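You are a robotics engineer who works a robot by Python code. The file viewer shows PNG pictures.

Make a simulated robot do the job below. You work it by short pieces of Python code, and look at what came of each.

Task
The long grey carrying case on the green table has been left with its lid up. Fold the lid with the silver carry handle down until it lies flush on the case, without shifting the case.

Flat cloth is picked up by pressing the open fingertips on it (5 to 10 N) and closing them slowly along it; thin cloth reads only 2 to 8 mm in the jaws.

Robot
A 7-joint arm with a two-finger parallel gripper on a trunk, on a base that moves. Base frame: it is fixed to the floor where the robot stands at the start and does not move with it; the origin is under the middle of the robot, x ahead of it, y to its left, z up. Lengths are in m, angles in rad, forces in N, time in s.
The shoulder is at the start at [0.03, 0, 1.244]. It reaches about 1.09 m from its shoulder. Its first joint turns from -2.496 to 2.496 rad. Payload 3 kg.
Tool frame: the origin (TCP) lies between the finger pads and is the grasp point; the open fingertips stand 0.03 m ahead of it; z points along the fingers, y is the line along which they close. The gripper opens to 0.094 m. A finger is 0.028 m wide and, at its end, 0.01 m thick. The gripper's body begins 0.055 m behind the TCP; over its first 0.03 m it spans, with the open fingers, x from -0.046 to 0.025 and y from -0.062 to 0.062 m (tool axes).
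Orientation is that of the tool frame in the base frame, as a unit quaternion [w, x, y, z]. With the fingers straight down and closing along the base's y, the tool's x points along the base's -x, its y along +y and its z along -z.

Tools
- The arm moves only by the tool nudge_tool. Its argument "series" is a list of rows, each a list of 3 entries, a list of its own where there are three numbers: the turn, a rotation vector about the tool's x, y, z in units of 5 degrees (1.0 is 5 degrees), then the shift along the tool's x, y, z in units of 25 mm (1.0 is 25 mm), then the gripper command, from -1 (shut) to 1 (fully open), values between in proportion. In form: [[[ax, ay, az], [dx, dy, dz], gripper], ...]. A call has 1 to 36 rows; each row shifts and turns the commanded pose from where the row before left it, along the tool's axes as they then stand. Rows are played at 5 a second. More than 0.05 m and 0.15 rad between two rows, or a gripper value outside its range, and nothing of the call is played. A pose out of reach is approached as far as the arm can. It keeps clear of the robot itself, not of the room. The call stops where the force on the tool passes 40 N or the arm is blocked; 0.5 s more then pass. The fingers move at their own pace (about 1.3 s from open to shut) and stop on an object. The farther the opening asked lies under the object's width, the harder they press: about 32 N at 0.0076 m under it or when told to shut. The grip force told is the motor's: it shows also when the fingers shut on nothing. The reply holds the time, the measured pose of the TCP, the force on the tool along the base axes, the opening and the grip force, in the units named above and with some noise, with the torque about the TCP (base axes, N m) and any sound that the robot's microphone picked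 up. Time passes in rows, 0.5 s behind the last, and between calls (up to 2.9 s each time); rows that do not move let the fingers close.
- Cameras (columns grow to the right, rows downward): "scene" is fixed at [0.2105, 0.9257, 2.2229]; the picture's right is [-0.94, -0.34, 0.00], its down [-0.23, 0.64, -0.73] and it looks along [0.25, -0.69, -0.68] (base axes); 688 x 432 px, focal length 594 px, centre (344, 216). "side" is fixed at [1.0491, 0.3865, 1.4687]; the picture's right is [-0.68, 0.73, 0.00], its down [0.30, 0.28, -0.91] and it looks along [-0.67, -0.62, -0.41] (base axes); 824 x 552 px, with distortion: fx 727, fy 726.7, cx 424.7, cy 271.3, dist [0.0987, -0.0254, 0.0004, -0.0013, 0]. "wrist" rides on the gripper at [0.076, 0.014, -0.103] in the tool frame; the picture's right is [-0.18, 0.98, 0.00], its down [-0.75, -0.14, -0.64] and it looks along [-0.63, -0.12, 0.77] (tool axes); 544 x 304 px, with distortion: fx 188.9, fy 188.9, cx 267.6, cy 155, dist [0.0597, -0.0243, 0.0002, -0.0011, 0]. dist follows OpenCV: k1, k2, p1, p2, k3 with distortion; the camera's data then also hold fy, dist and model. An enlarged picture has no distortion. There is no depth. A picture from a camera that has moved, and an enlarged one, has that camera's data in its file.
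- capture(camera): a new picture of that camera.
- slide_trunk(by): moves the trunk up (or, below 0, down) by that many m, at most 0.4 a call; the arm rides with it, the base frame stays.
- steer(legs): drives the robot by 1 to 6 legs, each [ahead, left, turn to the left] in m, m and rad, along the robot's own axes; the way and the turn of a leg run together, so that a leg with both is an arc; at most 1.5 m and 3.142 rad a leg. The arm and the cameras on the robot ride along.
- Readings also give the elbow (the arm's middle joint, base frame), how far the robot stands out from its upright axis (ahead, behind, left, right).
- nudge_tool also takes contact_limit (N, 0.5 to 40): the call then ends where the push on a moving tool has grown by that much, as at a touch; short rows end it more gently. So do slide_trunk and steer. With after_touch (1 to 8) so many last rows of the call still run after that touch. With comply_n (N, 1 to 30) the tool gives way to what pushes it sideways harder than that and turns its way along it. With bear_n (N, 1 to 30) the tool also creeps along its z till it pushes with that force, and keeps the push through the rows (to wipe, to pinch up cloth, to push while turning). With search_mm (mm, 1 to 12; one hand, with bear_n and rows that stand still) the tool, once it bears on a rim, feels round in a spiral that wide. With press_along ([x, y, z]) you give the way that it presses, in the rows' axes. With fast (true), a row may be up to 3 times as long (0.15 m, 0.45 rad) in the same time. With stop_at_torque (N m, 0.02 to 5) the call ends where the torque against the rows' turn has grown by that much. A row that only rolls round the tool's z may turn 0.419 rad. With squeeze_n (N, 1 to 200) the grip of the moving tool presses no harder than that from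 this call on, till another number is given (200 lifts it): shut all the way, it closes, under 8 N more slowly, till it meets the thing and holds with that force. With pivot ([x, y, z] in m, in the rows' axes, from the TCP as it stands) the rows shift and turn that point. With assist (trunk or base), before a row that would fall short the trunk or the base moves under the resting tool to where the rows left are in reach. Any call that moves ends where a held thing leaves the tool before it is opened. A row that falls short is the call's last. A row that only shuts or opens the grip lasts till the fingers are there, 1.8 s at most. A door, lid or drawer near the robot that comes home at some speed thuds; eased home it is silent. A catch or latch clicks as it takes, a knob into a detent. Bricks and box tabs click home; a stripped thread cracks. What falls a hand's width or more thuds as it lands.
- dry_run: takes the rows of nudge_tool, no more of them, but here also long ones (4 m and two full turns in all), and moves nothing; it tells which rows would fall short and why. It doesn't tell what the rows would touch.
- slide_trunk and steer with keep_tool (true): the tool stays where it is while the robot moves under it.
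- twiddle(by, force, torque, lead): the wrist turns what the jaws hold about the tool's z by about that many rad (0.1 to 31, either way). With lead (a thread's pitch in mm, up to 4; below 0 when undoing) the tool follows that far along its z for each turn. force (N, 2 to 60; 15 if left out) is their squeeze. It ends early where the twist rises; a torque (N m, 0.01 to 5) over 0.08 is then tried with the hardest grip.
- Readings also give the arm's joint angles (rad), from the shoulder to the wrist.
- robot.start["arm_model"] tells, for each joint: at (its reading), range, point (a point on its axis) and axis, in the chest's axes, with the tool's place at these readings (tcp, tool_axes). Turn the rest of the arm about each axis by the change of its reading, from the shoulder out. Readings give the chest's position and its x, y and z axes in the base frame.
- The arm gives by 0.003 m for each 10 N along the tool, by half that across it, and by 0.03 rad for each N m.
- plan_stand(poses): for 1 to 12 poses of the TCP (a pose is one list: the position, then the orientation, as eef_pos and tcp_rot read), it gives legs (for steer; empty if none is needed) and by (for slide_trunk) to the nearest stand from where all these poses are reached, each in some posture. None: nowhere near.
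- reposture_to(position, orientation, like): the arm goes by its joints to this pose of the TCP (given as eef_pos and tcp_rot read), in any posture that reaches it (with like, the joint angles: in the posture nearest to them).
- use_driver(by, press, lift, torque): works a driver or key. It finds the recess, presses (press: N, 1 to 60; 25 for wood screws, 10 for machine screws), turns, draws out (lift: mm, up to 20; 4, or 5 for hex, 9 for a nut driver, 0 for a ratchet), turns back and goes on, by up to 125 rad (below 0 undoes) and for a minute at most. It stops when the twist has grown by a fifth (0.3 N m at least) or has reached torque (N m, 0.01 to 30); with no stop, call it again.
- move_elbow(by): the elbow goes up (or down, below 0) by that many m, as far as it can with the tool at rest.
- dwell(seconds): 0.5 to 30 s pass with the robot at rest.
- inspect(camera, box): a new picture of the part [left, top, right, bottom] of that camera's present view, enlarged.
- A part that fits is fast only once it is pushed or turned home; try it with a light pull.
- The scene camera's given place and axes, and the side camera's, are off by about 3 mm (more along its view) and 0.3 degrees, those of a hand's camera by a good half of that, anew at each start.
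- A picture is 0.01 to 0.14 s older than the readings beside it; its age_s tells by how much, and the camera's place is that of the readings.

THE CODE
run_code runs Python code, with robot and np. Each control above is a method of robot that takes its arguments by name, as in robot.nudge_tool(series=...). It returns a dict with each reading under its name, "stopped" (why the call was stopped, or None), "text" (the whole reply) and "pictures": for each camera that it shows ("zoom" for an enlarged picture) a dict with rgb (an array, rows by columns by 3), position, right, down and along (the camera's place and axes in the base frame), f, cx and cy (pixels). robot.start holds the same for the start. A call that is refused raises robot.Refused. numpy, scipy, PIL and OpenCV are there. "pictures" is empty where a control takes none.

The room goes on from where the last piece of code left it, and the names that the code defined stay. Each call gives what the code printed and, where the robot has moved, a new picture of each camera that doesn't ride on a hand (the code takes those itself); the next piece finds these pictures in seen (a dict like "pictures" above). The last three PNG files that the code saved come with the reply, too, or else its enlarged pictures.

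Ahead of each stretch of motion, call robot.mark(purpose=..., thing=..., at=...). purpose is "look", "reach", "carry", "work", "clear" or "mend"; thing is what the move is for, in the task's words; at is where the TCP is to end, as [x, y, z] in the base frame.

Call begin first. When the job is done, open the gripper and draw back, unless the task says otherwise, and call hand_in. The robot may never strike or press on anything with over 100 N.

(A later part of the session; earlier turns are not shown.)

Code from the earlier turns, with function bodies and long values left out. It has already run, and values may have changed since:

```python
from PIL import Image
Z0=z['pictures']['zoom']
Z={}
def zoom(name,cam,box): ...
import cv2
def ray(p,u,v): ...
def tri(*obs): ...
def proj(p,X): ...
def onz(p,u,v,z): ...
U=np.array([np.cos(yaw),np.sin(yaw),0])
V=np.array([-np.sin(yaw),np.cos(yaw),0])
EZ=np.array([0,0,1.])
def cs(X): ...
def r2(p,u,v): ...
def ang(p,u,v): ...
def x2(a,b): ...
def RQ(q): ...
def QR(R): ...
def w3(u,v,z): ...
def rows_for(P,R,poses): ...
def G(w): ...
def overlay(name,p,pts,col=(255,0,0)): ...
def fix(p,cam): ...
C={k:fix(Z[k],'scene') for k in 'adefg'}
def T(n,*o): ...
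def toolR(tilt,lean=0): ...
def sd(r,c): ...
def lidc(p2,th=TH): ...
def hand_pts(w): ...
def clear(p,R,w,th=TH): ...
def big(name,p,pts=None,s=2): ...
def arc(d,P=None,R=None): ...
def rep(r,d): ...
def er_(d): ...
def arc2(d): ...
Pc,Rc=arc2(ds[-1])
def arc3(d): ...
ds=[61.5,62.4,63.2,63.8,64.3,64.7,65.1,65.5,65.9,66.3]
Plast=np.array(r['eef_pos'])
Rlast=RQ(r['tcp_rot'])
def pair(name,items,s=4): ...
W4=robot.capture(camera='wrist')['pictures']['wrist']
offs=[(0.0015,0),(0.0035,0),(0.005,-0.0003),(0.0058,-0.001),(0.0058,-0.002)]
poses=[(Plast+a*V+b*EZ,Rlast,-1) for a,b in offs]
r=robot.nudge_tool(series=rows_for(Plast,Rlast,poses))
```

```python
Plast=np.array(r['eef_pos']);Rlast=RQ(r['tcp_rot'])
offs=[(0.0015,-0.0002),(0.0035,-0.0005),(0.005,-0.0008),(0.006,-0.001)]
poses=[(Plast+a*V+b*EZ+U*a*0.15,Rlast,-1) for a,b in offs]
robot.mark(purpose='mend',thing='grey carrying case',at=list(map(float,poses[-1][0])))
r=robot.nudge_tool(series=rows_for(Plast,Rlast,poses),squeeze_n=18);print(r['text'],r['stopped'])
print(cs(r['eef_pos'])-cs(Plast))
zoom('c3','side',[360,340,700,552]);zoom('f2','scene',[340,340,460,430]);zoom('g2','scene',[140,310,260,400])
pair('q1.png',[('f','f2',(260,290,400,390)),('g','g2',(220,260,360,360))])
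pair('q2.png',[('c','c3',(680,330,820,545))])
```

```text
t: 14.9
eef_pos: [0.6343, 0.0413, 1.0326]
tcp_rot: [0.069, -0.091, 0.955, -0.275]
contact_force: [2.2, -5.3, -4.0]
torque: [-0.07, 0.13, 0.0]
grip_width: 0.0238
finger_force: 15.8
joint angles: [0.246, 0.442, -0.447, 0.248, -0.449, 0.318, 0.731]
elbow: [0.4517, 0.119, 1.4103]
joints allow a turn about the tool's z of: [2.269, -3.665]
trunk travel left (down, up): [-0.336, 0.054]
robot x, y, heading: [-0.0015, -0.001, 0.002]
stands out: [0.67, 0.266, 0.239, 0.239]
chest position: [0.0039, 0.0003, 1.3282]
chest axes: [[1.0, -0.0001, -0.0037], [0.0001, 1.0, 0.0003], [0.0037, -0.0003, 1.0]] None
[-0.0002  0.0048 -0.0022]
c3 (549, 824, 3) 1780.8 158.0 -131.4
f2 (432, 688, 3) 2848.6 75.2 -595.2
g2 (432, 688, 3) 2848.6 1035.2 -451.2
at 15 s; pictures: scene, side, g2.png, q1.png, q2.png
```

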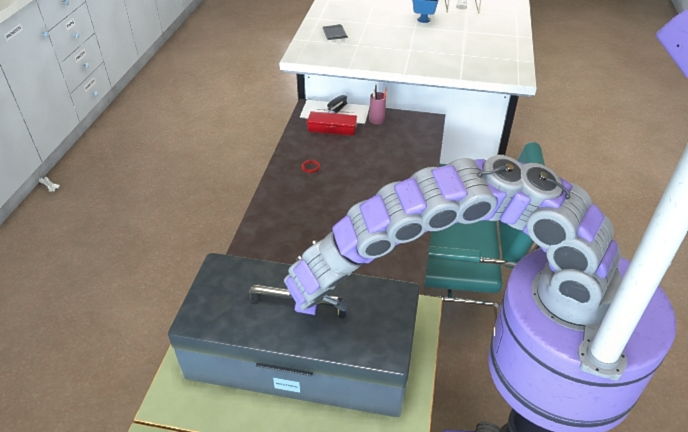

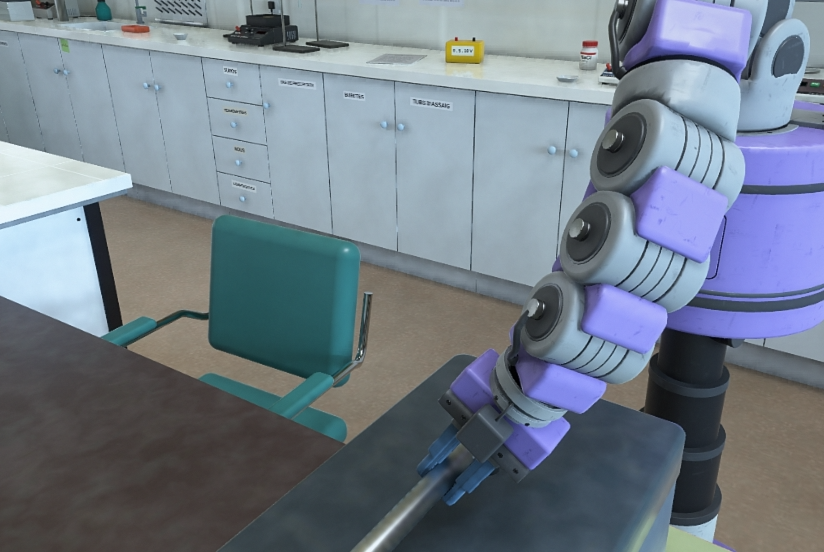

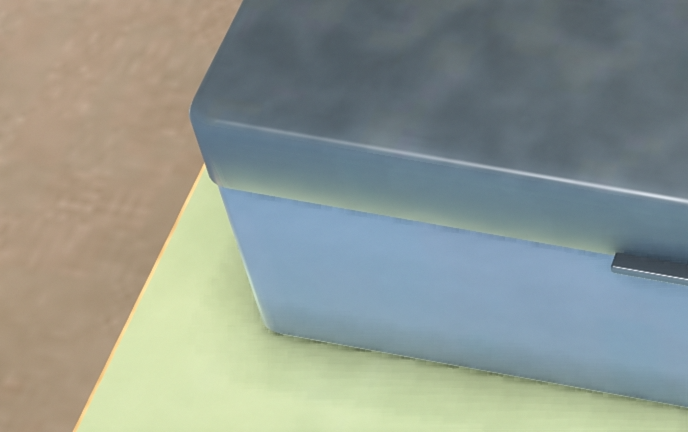

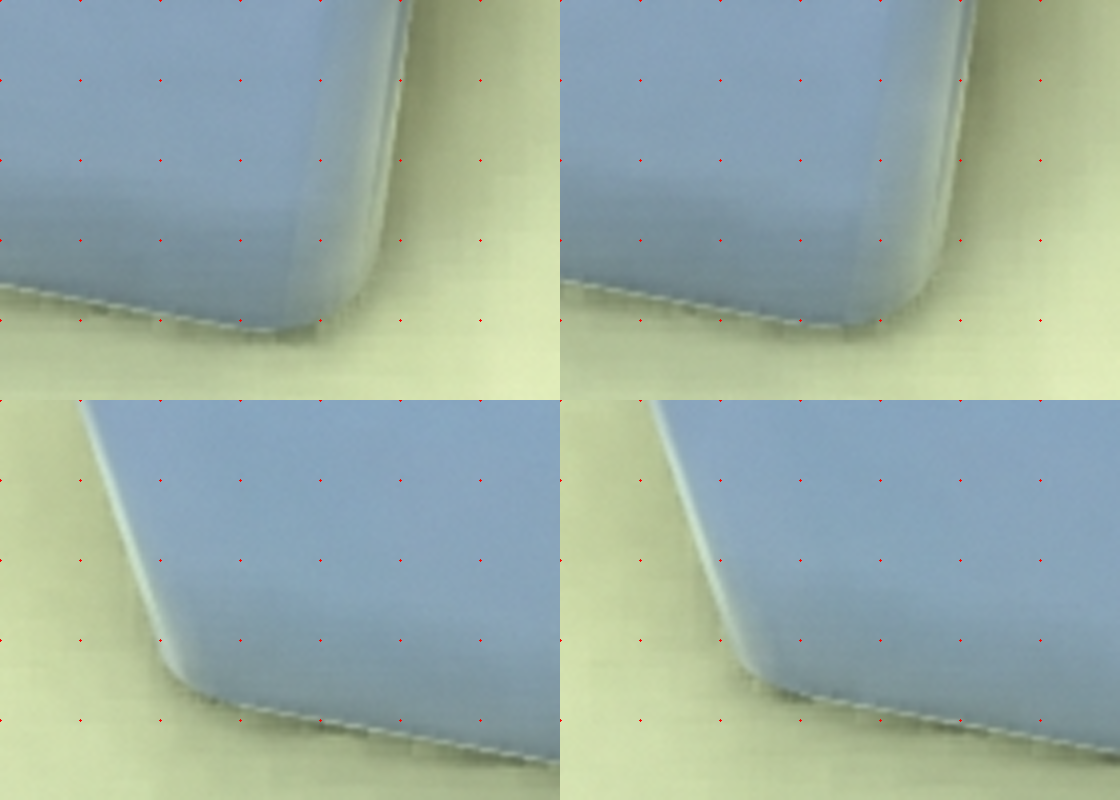

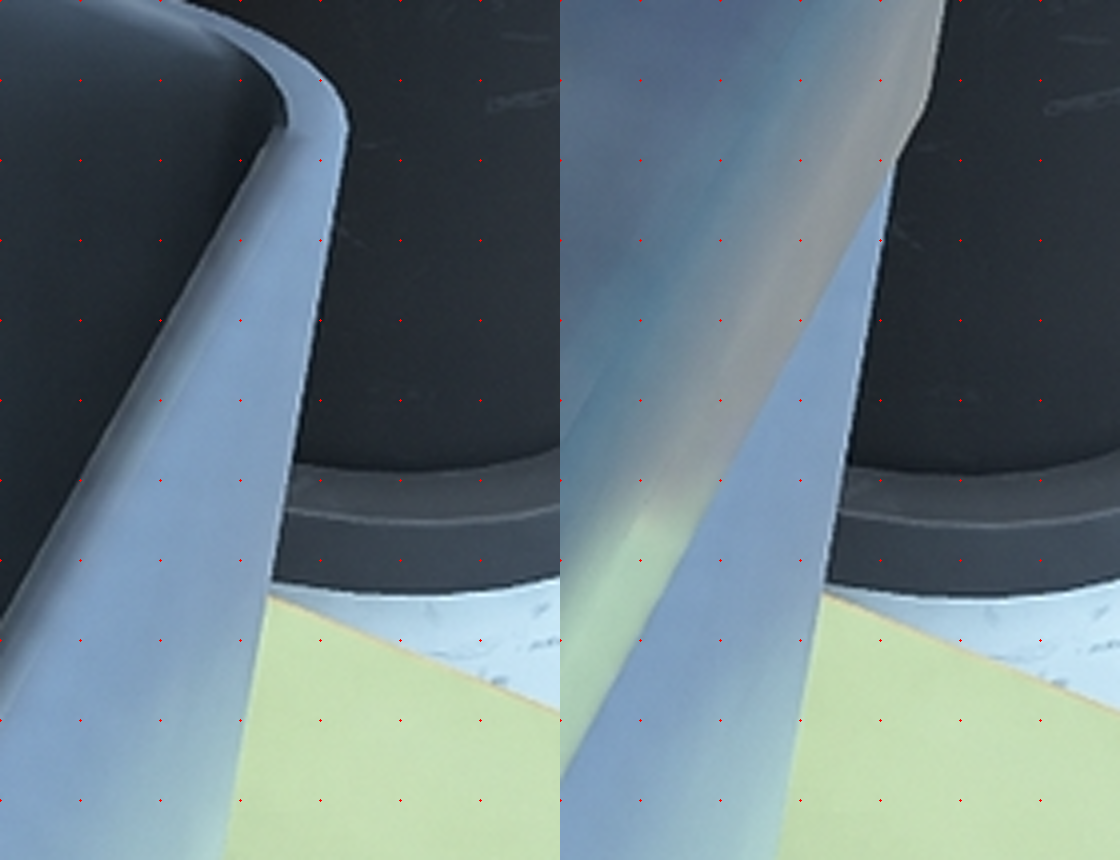

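```python
Plast=np.array(r['eef_pos']);Rlast=RQ(r['tcp_rot']);b=-Rlast.apply([0,0,1])
poses=[(Plast,Rlast,G(0.045))]+[(Plast+b*s+EZ*h,Rlast,G(w)) for s,h,w in((.008,0,.048),(.028,0,.06),(.052,.004,.08),(.072,.018,.094),(.085,.04,.094),(.09,.06,.094),(.09,.07,.094))]
rows=rows_for(Plast,Rlast,poses)
chk=robot.dry_run(series=rows)['text'];print(chk);assert 'every row' in chk
robot.mark(purpose='clear',thing='silver carry handle of the lid',at=list(map(float,poses[-1][0])))
r=robot.nudge_tool(series=rows);print(r['text'],r['stopped'])
zoom('f2','scene',[340,340,460,430]);zoom('g2','scene',[140,310,260,400]);zoom('c3','side',[360,340,700,552]);zoom('z1','scene',[150,230,450,432])
pair('q1.png',[('f','f2',(260,290,400,390)),('g','g2',(220,260,360,360))])
```

```text
every row is in reach
t: 18.7
eef_pos: [0.6164, 0.0888, 1.1792]
tcp_rot: [0.073, -0.091, 0.955, -0.272]
contact_force: [0.1, 0.3, -0.5]
torque: [-0.02, -0.03, -0.03]
grip_width: 0.094
finger_force: 0.1
joint angles: [0.063, 0.314, -0.408, 0.291, -0.122, 0.342, 0.499]
elbow: [0.4021, 0.1755, 1.5288]
joints allow a turn about the tool's z of: [2.443, -3.665]
trunk travel left (down, up): [-0.336, 0.054]
robot x, y, heading: [-0.0015, -0.001, 0.002]
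stands out: [0.652, 0.266, 0.278, 0.239]
chest position: [0.0025, 0.002, 1.3285]
chest axes: [[1.0, 0.0, -0.0027], [0.0, 1.0, -0.0017], [0.0027, 0.0017, 1.0]] None
f2 (432, 688, 3) 2848.6 75.2 -595.2
g2 (432, 688, 3) 2848.6 1035.2 -451.2
c3 (549, 824, 3) 1780.8 158.0 -131.4
z1 (432, 688, 3) 1269.2 438.1 -29.9
at 19 s; pictures: scene, side, c3.png, z1.png, q1.png
```

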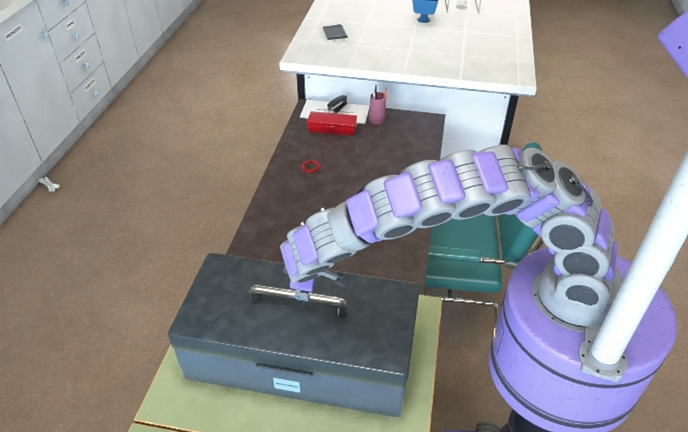

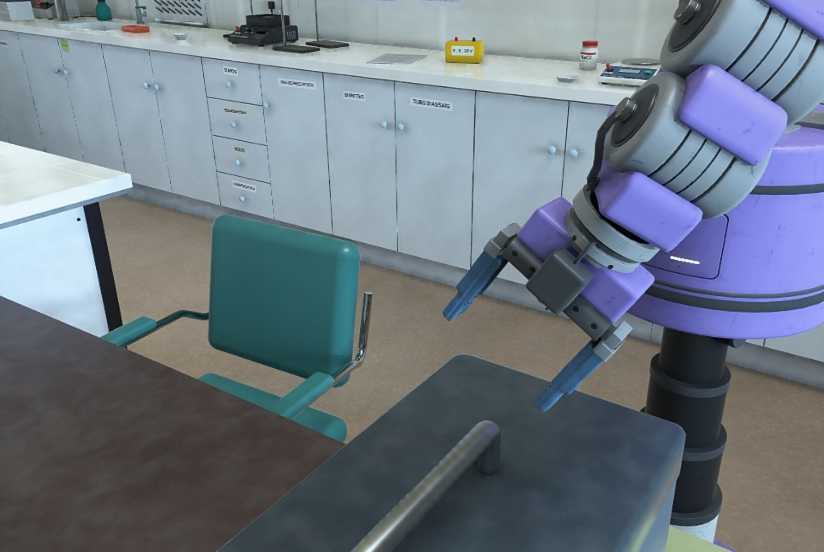

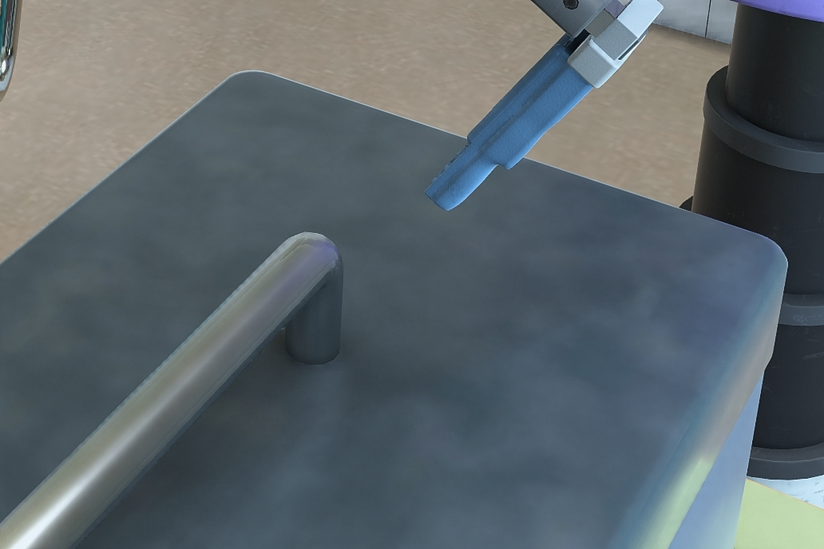

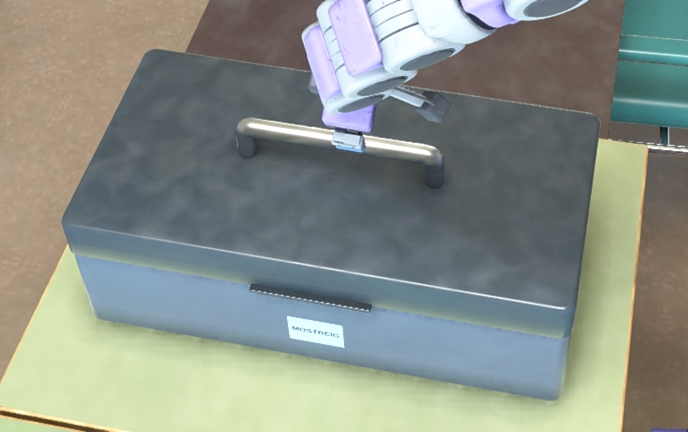

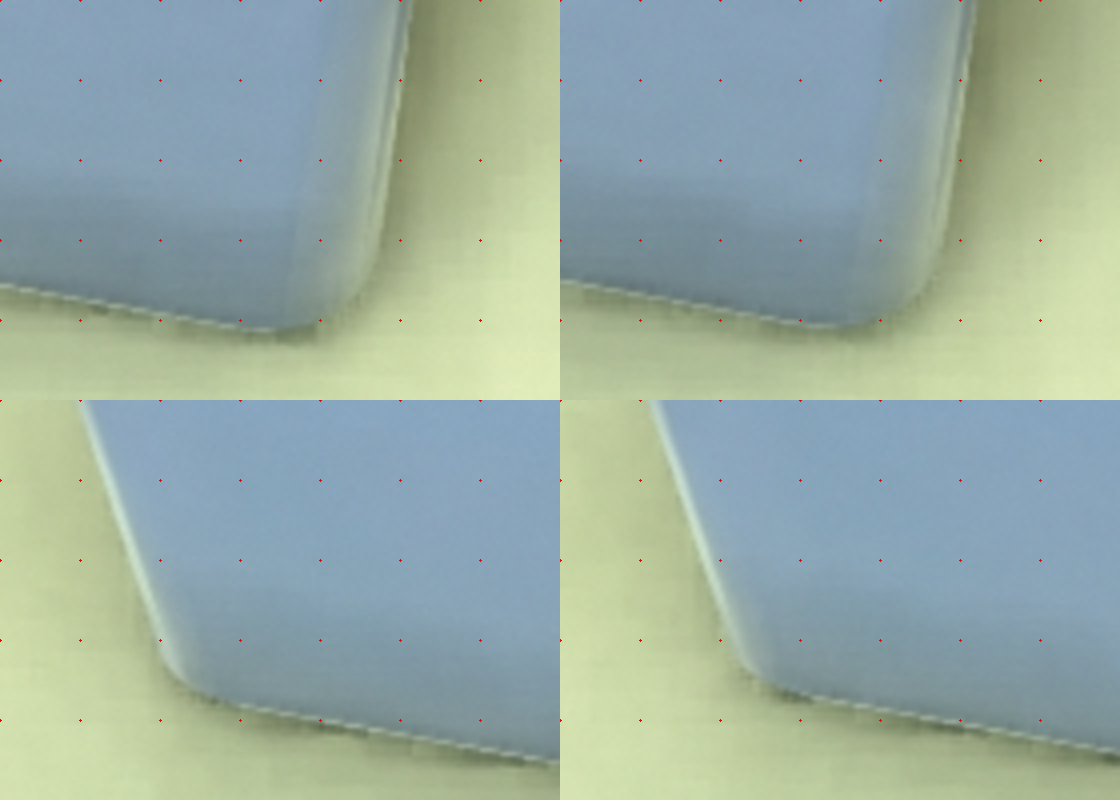

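```python
C['z']=fix(Z['z1'],'scene');C['C']=fix(Z['c3'],'side')
a=T('lid back near',('z',595,116),('C',246,72));b=T('lid front near',('z',573,305),('C',779,247))
print(np.degrees(np.arctan2(b[2]-a[2],(b-a)@V)))
def onv(p,u,v,vv):
    o,d=ray(p,u,v);return cs(o+d*(vv-cs(o)[0])/(d@U))
print(onv(C['C'],300,83,-0.302),onv(C['C'],740,227,-0.302))
print(onv(C['c'],300,179,-0.299),onv(C['c'],720,329,-0.299))
```

```text
lid back near [ 0.4003 -0.1507  0.9705] [-0.2953  0.01    0.0665] [0.0001, 0.0001]
lid front near [0.3499 0.1306 0.9698] [-0.3013  0.2957  0.0658] [0.0018, 0.0018]
-0.14993332922477112
[-0.302   0.0401  0.0663] [-0.302   0.2782  0.0679]
[-0.299   0.044   0.0079] [-0.299   0.2773  0.0099]
at 19 s; pictures: none, as the robot has not moved
```

Request:
hand_in()

```text
Handed in.
```

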